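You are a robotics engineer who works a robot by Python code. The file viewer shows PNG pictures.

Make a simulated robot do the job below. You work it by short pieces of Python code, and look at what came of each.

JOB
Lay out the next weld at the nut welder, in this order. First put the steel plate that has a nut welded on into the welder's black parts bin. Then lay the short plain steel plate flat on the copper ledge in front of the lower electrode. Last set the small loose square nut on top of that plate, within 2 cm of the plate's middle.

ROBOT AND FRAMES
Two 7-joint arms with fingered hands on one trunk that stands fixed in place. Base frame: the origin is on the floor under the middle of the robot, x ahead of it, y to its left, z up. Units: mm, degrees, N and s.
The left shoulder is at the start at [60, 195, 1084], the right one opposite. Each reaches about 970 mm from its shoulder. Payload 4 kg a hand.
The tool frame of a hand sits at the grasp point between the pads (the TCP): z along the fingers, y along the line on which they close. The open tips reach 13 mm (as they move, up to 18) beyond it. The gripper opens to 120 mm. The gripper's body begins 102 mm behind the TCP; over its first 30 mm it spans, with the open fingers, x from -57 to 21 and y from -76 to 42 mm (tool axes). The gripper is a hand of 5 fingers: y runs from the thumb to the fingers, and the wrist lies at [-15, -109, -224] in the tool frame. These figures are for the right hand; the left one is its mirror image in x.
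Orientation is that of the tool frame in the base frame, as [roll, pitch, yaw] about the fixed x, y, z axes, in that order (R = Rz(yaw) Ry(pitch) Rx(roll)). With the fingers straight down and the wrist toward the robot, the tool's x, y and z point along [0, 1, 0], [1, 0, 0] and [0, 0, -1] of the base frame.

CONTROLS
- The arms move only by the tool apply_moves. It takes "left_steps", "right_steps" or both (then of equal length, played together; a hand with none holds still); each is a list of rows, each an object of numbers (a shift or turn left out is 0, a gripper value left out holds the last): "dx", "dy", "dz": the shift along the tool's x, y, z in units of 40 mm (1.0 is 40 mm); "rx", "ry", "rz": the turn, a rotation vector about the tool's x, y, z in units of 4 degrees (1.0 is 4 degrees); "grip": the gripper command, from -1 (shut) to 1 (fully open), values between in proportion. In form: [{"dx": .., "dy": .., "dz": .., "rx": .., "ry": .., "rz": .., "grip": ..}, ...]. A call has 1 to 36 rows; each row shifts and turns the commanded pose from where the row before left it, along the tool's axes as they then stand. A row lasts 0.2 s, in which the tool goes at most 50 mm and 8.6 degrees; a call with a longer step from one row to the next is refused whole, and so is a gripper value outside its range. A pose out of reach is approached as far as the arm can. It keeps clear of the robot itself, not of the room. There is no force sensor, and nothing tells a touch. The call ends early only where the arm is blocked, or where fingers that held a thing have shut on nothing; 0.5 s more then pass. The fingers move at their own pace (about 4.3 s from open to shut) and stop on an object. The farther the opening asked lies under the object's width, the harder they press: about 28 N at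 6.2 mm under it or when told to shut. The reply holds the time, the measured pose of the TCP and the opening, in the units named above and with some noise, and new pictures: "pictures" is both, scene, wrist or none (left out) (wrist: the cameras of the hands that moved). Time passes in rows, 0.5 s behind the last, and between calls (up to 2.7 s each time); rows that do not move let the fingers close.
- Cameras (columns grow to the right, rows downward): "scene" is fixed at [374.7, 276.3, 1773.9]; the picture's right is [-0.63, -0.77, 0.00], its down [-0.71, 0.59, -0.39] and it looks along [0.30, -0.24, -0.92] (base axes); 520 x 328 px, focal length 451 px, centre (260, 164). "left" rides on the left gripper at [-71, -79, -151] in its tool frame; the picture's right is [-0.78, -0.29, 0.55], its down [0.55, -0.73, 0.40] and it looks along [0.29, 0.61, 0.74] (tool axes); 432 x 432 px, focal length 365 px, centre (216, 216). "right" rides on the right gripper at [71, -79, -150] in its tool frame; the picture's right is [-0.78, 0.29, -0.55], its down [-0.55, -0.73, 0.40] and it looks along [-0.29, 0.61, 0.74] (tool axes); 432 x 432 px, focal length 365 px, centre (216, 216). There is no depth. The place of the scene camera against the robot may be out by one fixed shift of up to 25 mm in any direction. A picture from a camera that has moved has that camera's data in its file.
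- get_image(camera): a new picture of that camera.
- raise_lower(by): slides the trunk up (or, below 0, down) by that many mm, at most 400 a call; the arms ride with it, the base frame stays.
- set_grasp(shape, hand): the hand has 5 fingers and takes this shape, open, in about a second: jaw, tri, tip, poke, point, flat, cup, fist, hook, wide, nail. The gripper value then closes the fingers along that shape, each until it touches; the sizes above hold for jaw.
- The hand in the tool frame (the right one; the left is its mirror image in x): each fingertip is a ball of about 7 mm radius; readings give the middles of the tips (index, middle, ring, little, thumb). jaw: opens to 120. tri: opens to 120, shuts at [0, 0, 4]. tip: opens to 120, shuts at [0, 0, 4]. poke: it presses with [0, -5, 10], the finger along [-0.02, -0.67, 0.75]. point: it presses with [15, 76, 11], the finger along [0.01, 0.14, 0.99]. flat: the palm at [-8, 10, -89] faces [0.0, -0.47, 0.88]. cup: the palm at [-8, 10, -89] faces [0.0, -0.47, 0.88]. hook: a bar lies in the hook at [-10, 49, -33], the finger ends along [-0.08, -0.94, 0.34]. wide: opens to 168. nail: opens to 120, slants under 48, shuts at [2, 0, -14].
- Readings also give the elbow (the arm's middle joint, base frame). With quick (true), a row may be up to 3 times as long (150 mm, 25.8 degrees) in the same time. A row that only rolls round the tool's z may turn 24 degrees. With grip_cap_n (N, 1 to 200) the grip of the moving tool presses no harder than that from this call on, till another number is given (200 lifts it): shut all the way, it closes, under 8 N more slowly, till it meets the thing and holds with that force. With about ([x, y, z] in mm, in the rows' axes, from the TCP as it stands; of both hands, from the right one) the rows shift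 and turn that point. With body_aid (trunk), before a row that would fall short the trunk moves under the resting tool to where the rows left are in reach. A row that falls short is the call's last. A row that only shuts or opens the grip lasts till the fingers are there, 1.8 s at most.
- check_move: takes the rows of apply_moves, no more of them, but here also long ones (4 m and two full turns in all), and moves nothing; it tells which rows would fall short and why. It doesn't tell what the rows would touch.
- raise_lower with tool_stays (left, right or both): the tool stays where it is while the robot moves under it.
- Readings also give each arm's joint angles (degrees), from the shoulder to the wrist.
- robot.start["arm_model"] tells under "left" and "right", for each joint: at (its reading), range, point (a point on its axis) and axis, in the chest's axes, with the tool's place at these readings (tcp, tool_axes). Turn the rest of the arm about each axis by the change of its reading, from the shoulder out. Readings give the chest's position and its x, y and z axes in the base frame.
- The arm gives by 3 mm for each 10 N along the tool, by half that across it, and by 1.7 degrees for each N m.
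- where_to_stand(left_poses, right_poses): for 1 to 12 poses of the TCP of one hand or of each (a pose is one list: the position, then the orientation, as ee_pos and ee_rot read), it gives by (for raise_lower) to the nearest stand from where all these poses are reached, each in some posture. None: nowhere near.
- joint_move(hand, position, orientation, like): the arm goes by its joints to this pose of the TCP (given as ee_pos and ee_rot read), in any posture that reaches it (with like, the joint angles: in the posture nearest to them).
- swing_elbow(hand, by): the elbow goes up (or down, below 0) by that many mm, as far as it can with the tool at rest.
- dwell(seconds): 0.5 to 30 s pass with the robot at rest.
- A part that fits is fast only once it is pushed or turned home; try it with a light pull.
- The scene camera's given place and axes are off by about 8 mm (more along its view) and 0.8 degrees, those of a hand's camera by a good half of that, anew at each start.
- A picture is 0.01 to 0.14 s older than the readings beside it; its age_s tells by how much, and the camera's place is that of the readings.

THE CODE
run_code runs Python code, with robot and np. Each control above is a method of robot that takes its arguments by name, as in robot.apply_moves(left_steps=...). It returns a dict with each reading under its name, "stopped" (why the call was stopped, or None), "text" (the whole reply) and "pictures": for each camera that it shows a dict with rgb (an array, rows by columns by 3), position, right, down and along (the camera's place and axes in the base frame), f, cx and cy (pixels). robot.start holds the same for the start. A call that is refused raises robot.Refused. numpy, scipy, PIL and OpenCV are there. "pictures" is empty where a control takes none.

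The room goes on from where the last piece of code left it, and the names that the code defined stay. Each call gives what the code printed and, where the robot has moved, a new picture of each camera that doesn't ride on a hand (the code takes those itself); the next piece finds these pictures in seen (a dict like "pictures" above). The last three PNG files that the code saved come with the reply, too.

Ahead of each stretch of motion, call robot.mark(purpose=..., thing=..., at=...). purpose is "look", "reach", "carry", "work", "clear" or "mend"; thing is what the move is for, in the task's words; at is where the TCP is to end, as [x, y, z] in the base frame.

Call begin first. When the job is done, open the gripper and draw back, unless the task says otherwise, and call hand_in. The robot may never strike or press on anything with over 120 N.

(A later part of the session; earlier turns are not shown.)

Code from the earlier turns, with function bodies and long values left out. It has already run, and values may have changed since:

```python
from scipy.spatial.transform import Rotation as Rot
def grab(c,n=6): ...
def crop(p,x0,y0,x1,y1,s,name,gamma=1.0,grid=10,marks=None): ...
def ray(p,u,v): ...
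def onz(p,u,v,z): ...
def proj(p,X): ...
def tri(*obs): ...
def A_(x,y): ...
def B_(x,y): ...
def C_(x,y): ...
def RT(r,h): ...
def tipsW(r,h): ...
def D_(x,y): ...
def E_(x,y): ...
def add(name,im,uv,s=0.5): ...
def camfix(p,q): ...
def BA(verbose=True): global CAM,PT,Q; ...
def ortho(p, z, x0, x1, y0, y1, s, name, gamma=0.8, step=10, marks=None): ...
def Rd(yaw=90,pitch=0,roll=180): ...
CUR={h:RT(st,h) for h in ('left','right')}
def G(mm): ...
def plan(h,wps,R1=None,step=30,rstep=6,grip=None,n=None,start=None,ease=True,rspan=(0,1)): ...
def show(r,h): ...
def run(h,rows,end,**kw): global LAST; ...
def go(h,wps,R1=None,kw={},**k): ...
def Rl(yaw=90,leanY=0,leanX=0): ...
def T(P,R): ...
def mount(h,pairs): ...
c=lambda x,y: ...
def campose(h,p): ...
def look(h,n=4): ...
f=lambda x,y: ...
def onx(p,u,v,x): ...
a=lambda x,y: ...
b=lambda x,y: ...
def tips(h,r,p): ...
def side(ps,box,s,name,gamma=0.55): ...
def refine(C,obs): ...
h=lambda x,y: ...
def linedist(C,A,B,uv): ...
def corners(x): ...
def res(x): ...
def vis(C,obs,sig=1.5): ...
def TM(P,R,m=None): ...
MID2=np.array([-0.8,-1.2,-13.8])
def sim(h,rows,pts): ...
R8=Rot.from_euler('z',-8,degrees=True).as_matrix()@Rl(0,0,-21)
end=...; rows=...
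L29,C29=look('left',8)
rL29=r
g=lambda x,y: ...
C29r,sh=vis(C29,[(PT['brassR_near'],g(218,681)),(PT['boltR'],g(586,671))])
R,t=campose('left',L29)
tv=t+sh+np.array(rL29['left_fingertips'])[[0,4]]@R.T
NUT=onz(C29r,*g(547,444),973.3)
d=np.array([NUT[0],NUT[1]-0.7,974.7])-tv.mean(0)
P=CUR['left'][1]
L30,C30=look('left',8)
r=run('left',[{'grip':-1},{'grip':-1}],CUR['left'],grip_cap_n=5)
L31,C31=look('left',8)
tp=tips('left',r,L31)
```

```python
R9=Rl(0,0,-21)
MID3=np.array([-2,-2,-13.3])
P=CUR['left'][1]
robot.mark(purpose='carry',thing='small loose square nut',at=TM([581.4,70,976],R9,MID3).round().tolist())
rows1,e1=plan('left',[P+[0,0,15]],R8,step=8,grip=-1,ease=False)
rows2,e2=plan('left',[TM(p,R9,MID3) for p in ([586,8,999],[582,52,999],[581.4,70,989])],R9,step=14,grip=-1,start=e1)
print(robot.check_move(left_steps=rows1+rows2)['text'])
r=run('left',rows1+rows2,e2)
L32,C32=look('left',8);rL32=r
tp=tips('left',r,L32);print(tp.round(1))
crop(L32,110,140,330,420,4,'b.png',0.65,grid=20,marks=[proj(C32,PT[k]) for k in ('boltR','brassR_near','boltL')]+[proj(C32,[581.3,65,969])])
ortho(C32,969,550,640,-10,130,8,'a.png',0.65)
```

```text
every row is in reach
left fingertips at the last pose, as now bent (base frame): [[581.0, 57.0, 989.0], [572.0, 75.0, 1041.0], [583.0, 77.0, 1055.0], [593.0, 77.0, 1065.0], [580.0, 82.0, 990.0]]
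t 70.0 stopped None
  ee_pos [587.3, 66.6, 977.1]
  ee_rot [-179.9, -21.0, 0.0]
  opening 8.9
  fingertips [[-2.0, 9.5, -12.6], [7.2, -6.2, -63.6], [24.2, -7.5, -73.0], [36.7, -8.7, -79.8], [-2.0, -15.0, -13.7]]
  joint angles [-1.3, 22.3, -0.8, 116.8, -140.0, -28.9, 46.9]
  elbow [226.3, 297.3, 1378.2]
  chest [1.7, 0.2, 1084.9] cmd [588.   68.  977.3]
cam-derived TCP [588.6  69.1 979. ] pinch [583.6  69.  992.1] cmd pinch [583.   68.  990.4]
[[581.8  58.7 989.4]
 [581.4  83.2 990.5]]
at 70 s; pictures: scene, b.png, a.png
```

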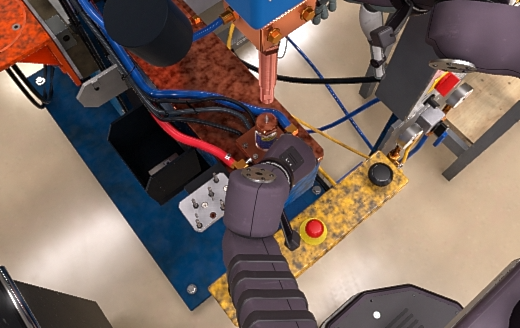

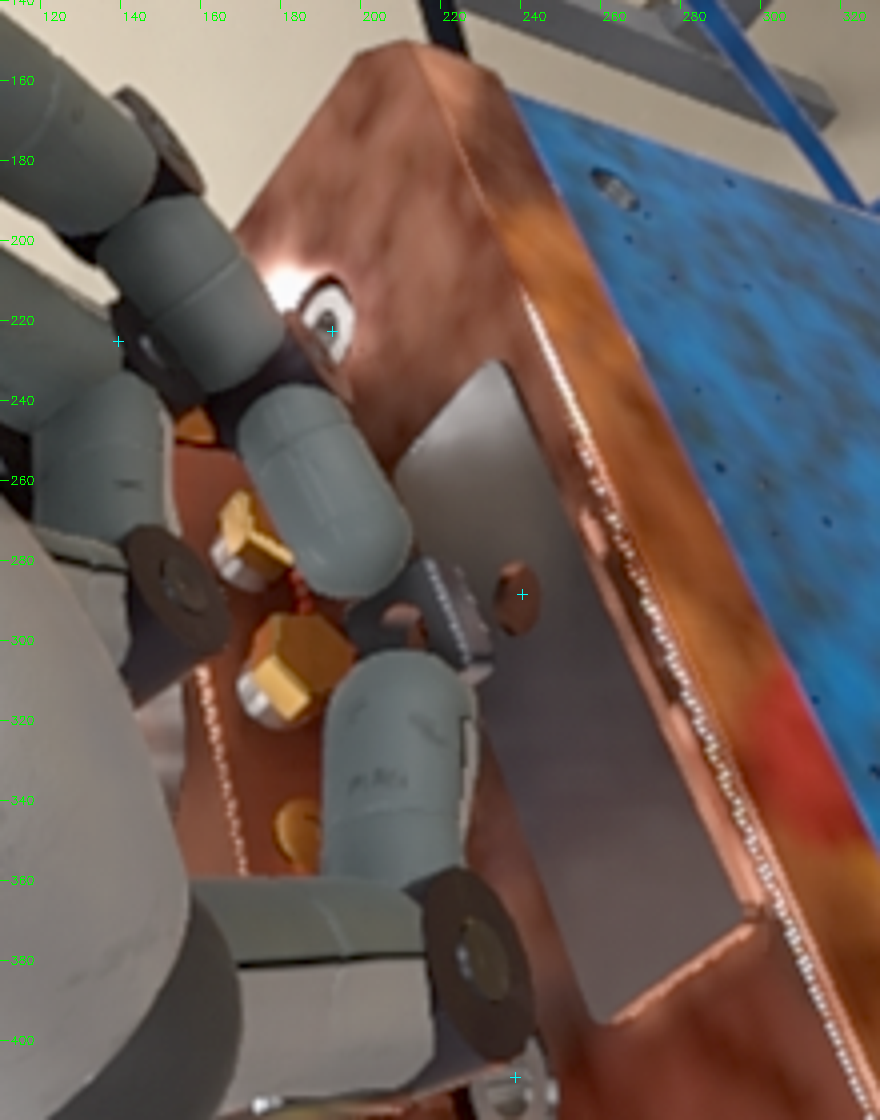

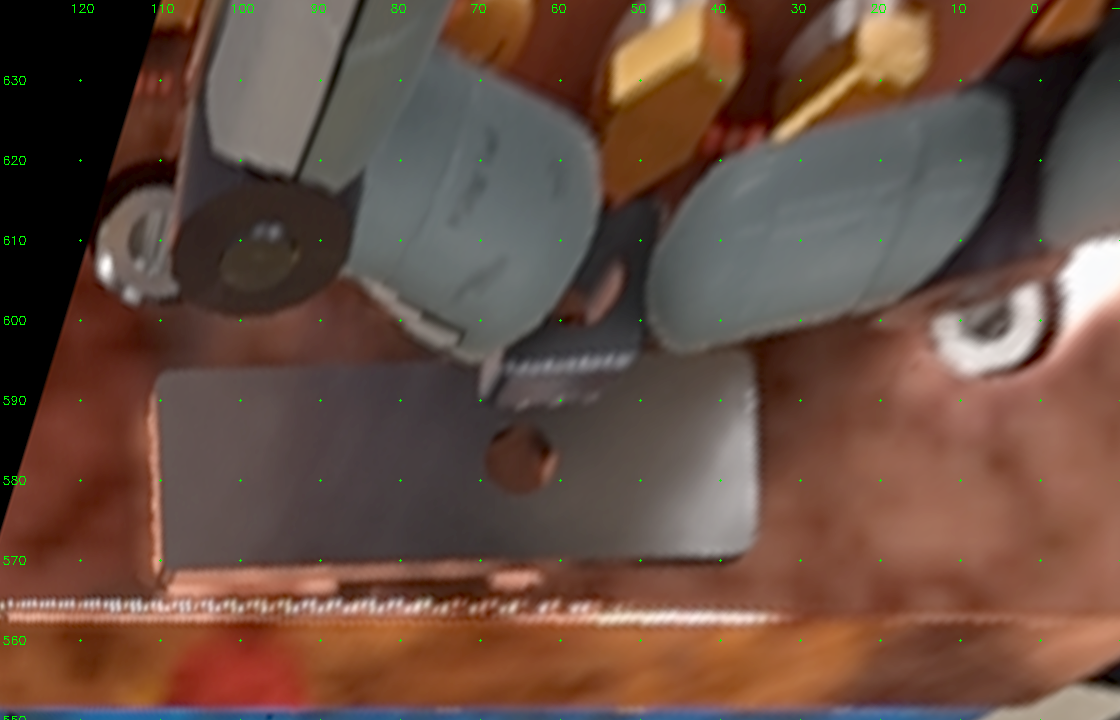

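```python
P=CUR['left'][1]
r=go('left',[P+[0.6,0,-13.3]],R9,step=4.5,grip=-1)
L33,C33=look('left',8);rL33=r
tp=tips('left',r,L33);print(tp.round(1))
print(robot.check_move(left_steps=[{'dz':0}])['text'])
side([L31,L33],(160,210,290,400),5,'b.png',0.6)
```

```text
t 71.1 stopped None
  ee_pos [587.7, 67.3, 965.4]
  ee_rot [-179.9, -21.1, -0.1]
  opening 9.0
  fingertips [[-2.0, 11.2, -13.0], [7.2, -6.2, -63.6], [24.2, -7.5, -73.0], [36.7, -8.7, -79.8], [-0.8, -12.6, -13.3]]
  joint angles [-0.2, 23.4, 0.2, 117.7, -138.3, -27.3, 44.4]
  elbow [233.7, 302.6, 1375.6]
  chest [1.6, 0.2, 1085.0] cmd [589.2  69.1 965.7]
cam-derived TCP [587.6  68.6 966.8] pinch [582.5  68.6 979.8] cmd pinch [584.2  69.1 978.8]
[[581.1  56.9 977.7]
 [582.1  80.7 978.5]]
every row is in reach
left fingertips at the last pose, as now bent (base frame): [[581.0, 57.0, 976.0], [572.0, 75.0, 1027.0], [584.0, 76.0, 1041.0], [593.0, 77.0, 1053.0], [582.0, 81.0, 977.0]]
at 71 s; pictures: scene, b.png
```

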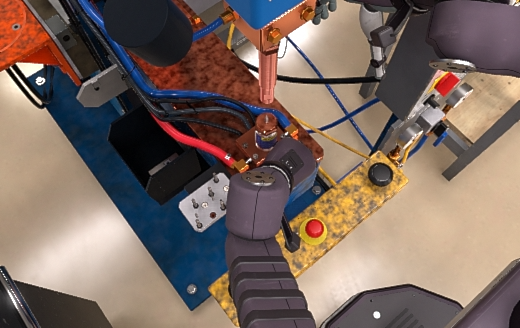

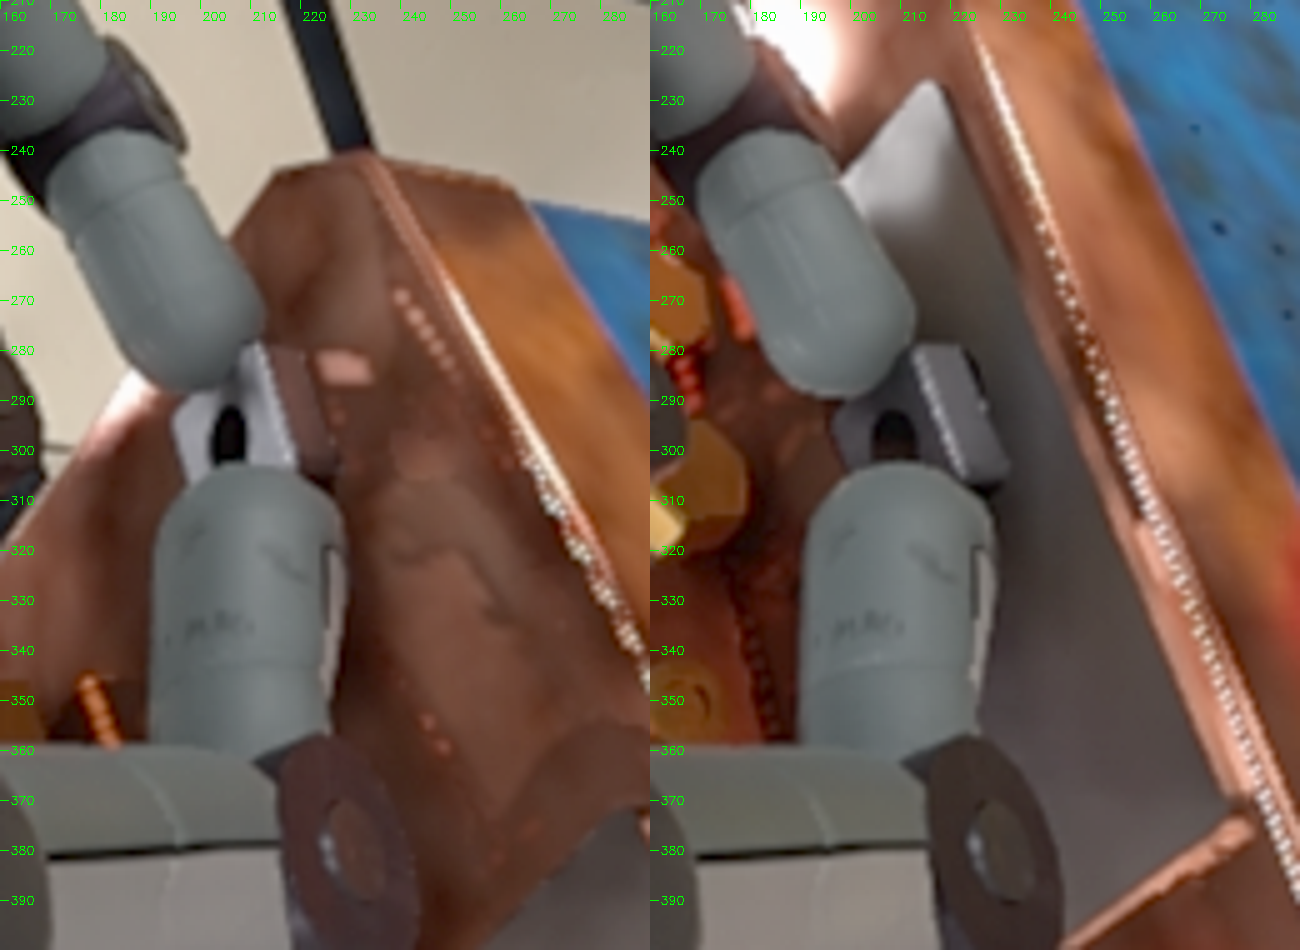

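```python
P=CUR['left'][1]
robot.mark(purpose='clear',thing='small loose square nut',at=[490,195,1110])
rows1,e1=plan('left',[P+[0,0,20]],R9,step=10,grip=G(22),ease=False)
rows2,e2=plan('left',[[565,90,1030],[490,195,1110]],R9,step=26,grip=G(60),start=e1)
for w in rows2[:3]: w['grip']=G(22)
rows=[{'grip':G(22)}]+rows1+rows2
print(robot.check_move(left_steps=rows)['text'])
r=run('left',rows,e2)
L34,C34=look('left',8)
S34=grab('scene',10);CS=dict(CAM['S0']);CS['rgb']=S34['rgb']
crop(L34,0,0,432,432,3,'a.png',0.7,grid=20,marks=[proj(C34,[581.3,73,969])])
ortho(CS,969,540,680,-50,160,6,'b.png')
crop(S34,90,90,340,240,6,'c.png',0.55,grid=20)
```

```text
every row is in reach
left fingertips at the last pose, as now bent (base frame): [[483.0, 183.0, 1119.0], [474.0, 201.0, 1170.0], [486.0, 202.0, 1184.0], [495.0, 203.0, 1196.0], [484.0, 207.0, 1120.0]]
t 74.9 stopped None
  ee_pos [489.8, 195.5, 1108.4]
  ee_rot [-180.0, -21.1, -0.1]
  opening 60.3
  fingertips [[-0.1, 37.1, -4.1], [8.2, -6.7, -55.9], [23.8, -10.0, -66.6], [37.1, -11.2, -73.2], [-0.2, -38.0, -5.1]]
  joint angles [2.6, -4.5, -9.2, 120.1, -154.2, -53.5, 54.2]
  elbow [69.9, 323.7, 1417.8]
  chest [1.1, 0.5, 1084.9] cmd [ 490.  195. 1110.]
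cam-derived TCP [ 491.6  196.  1107.7] pinch [ 486.5  196.  1120.8] cmd pinch [ 485.   195.  1123.1]
at 75 s; pictures: scene, a.png, b.png, c.png
```

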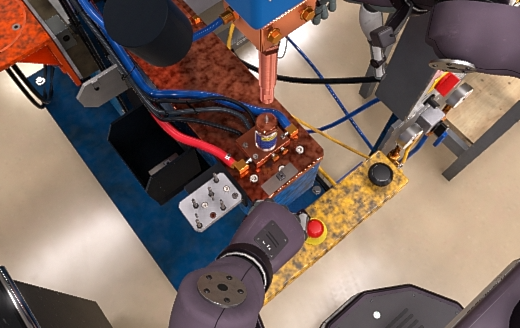

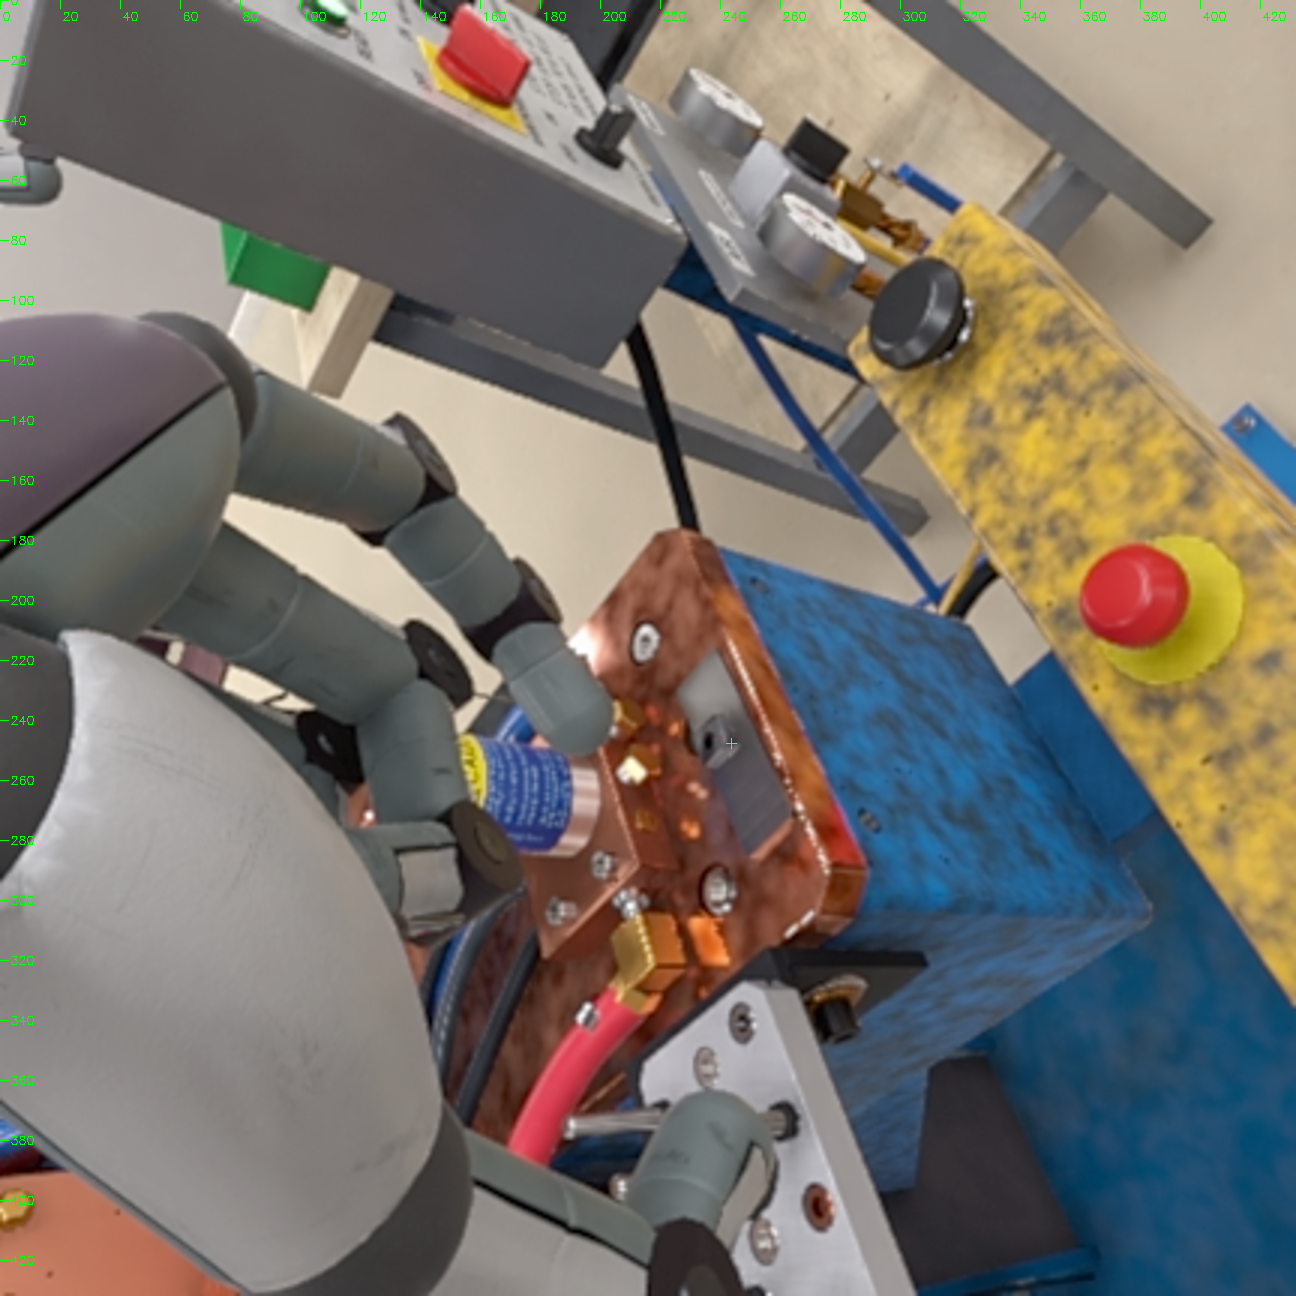

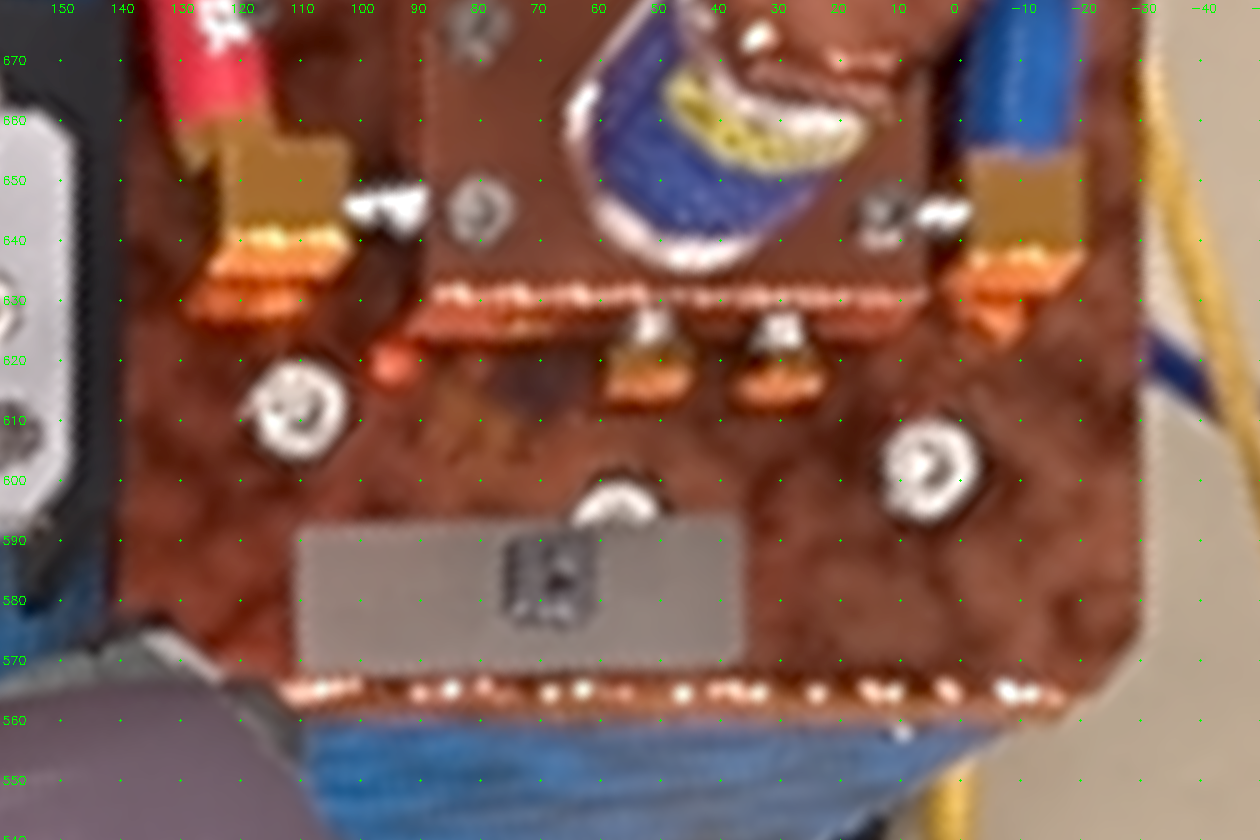

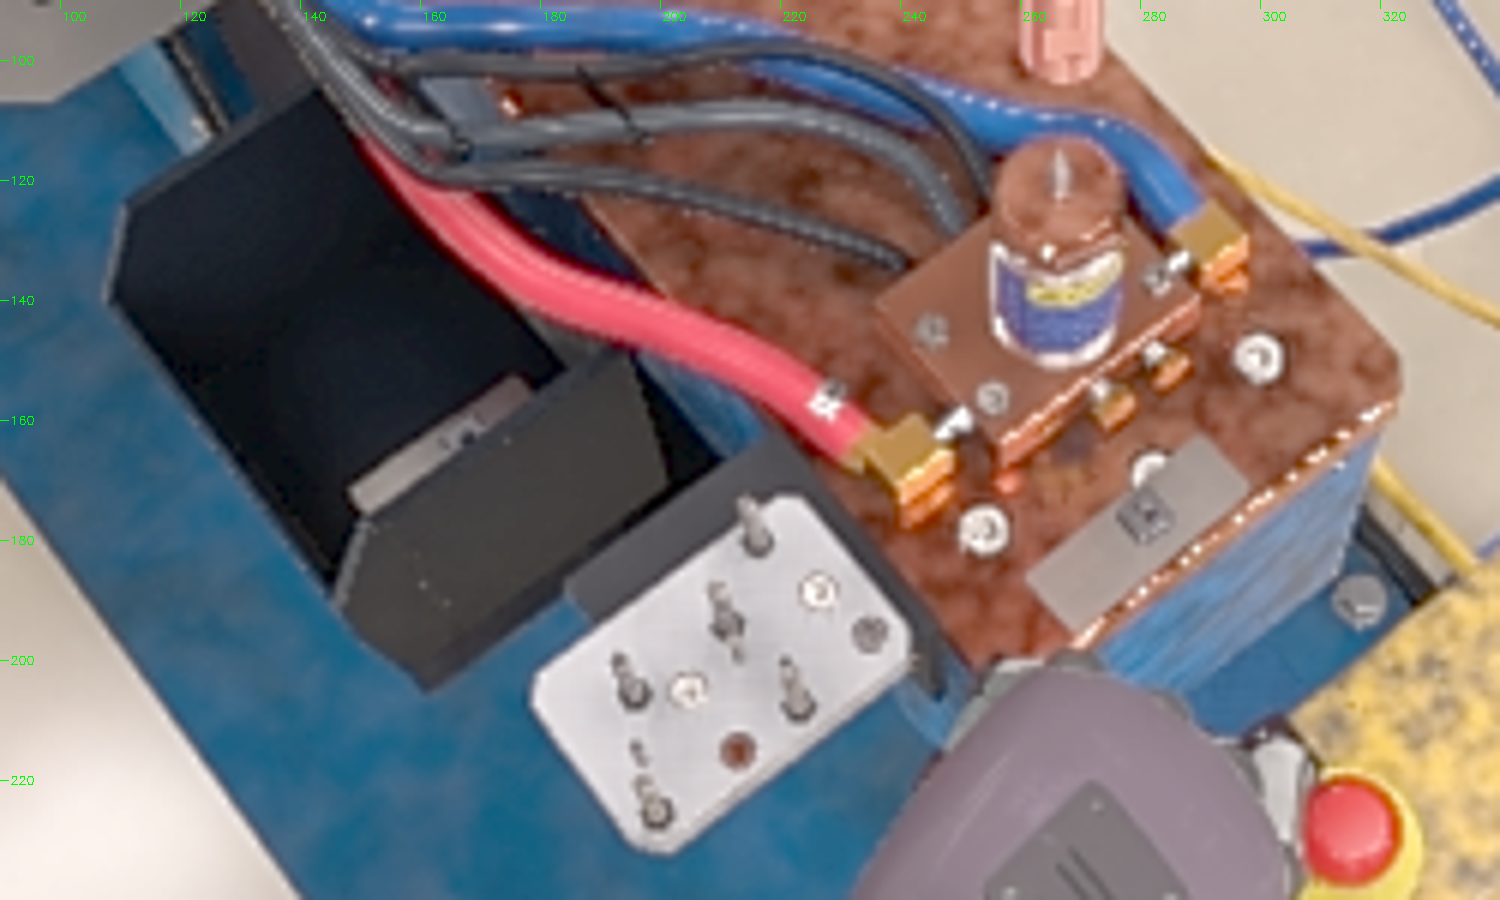

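Request:
hand_in()

```text
Handed in.
```

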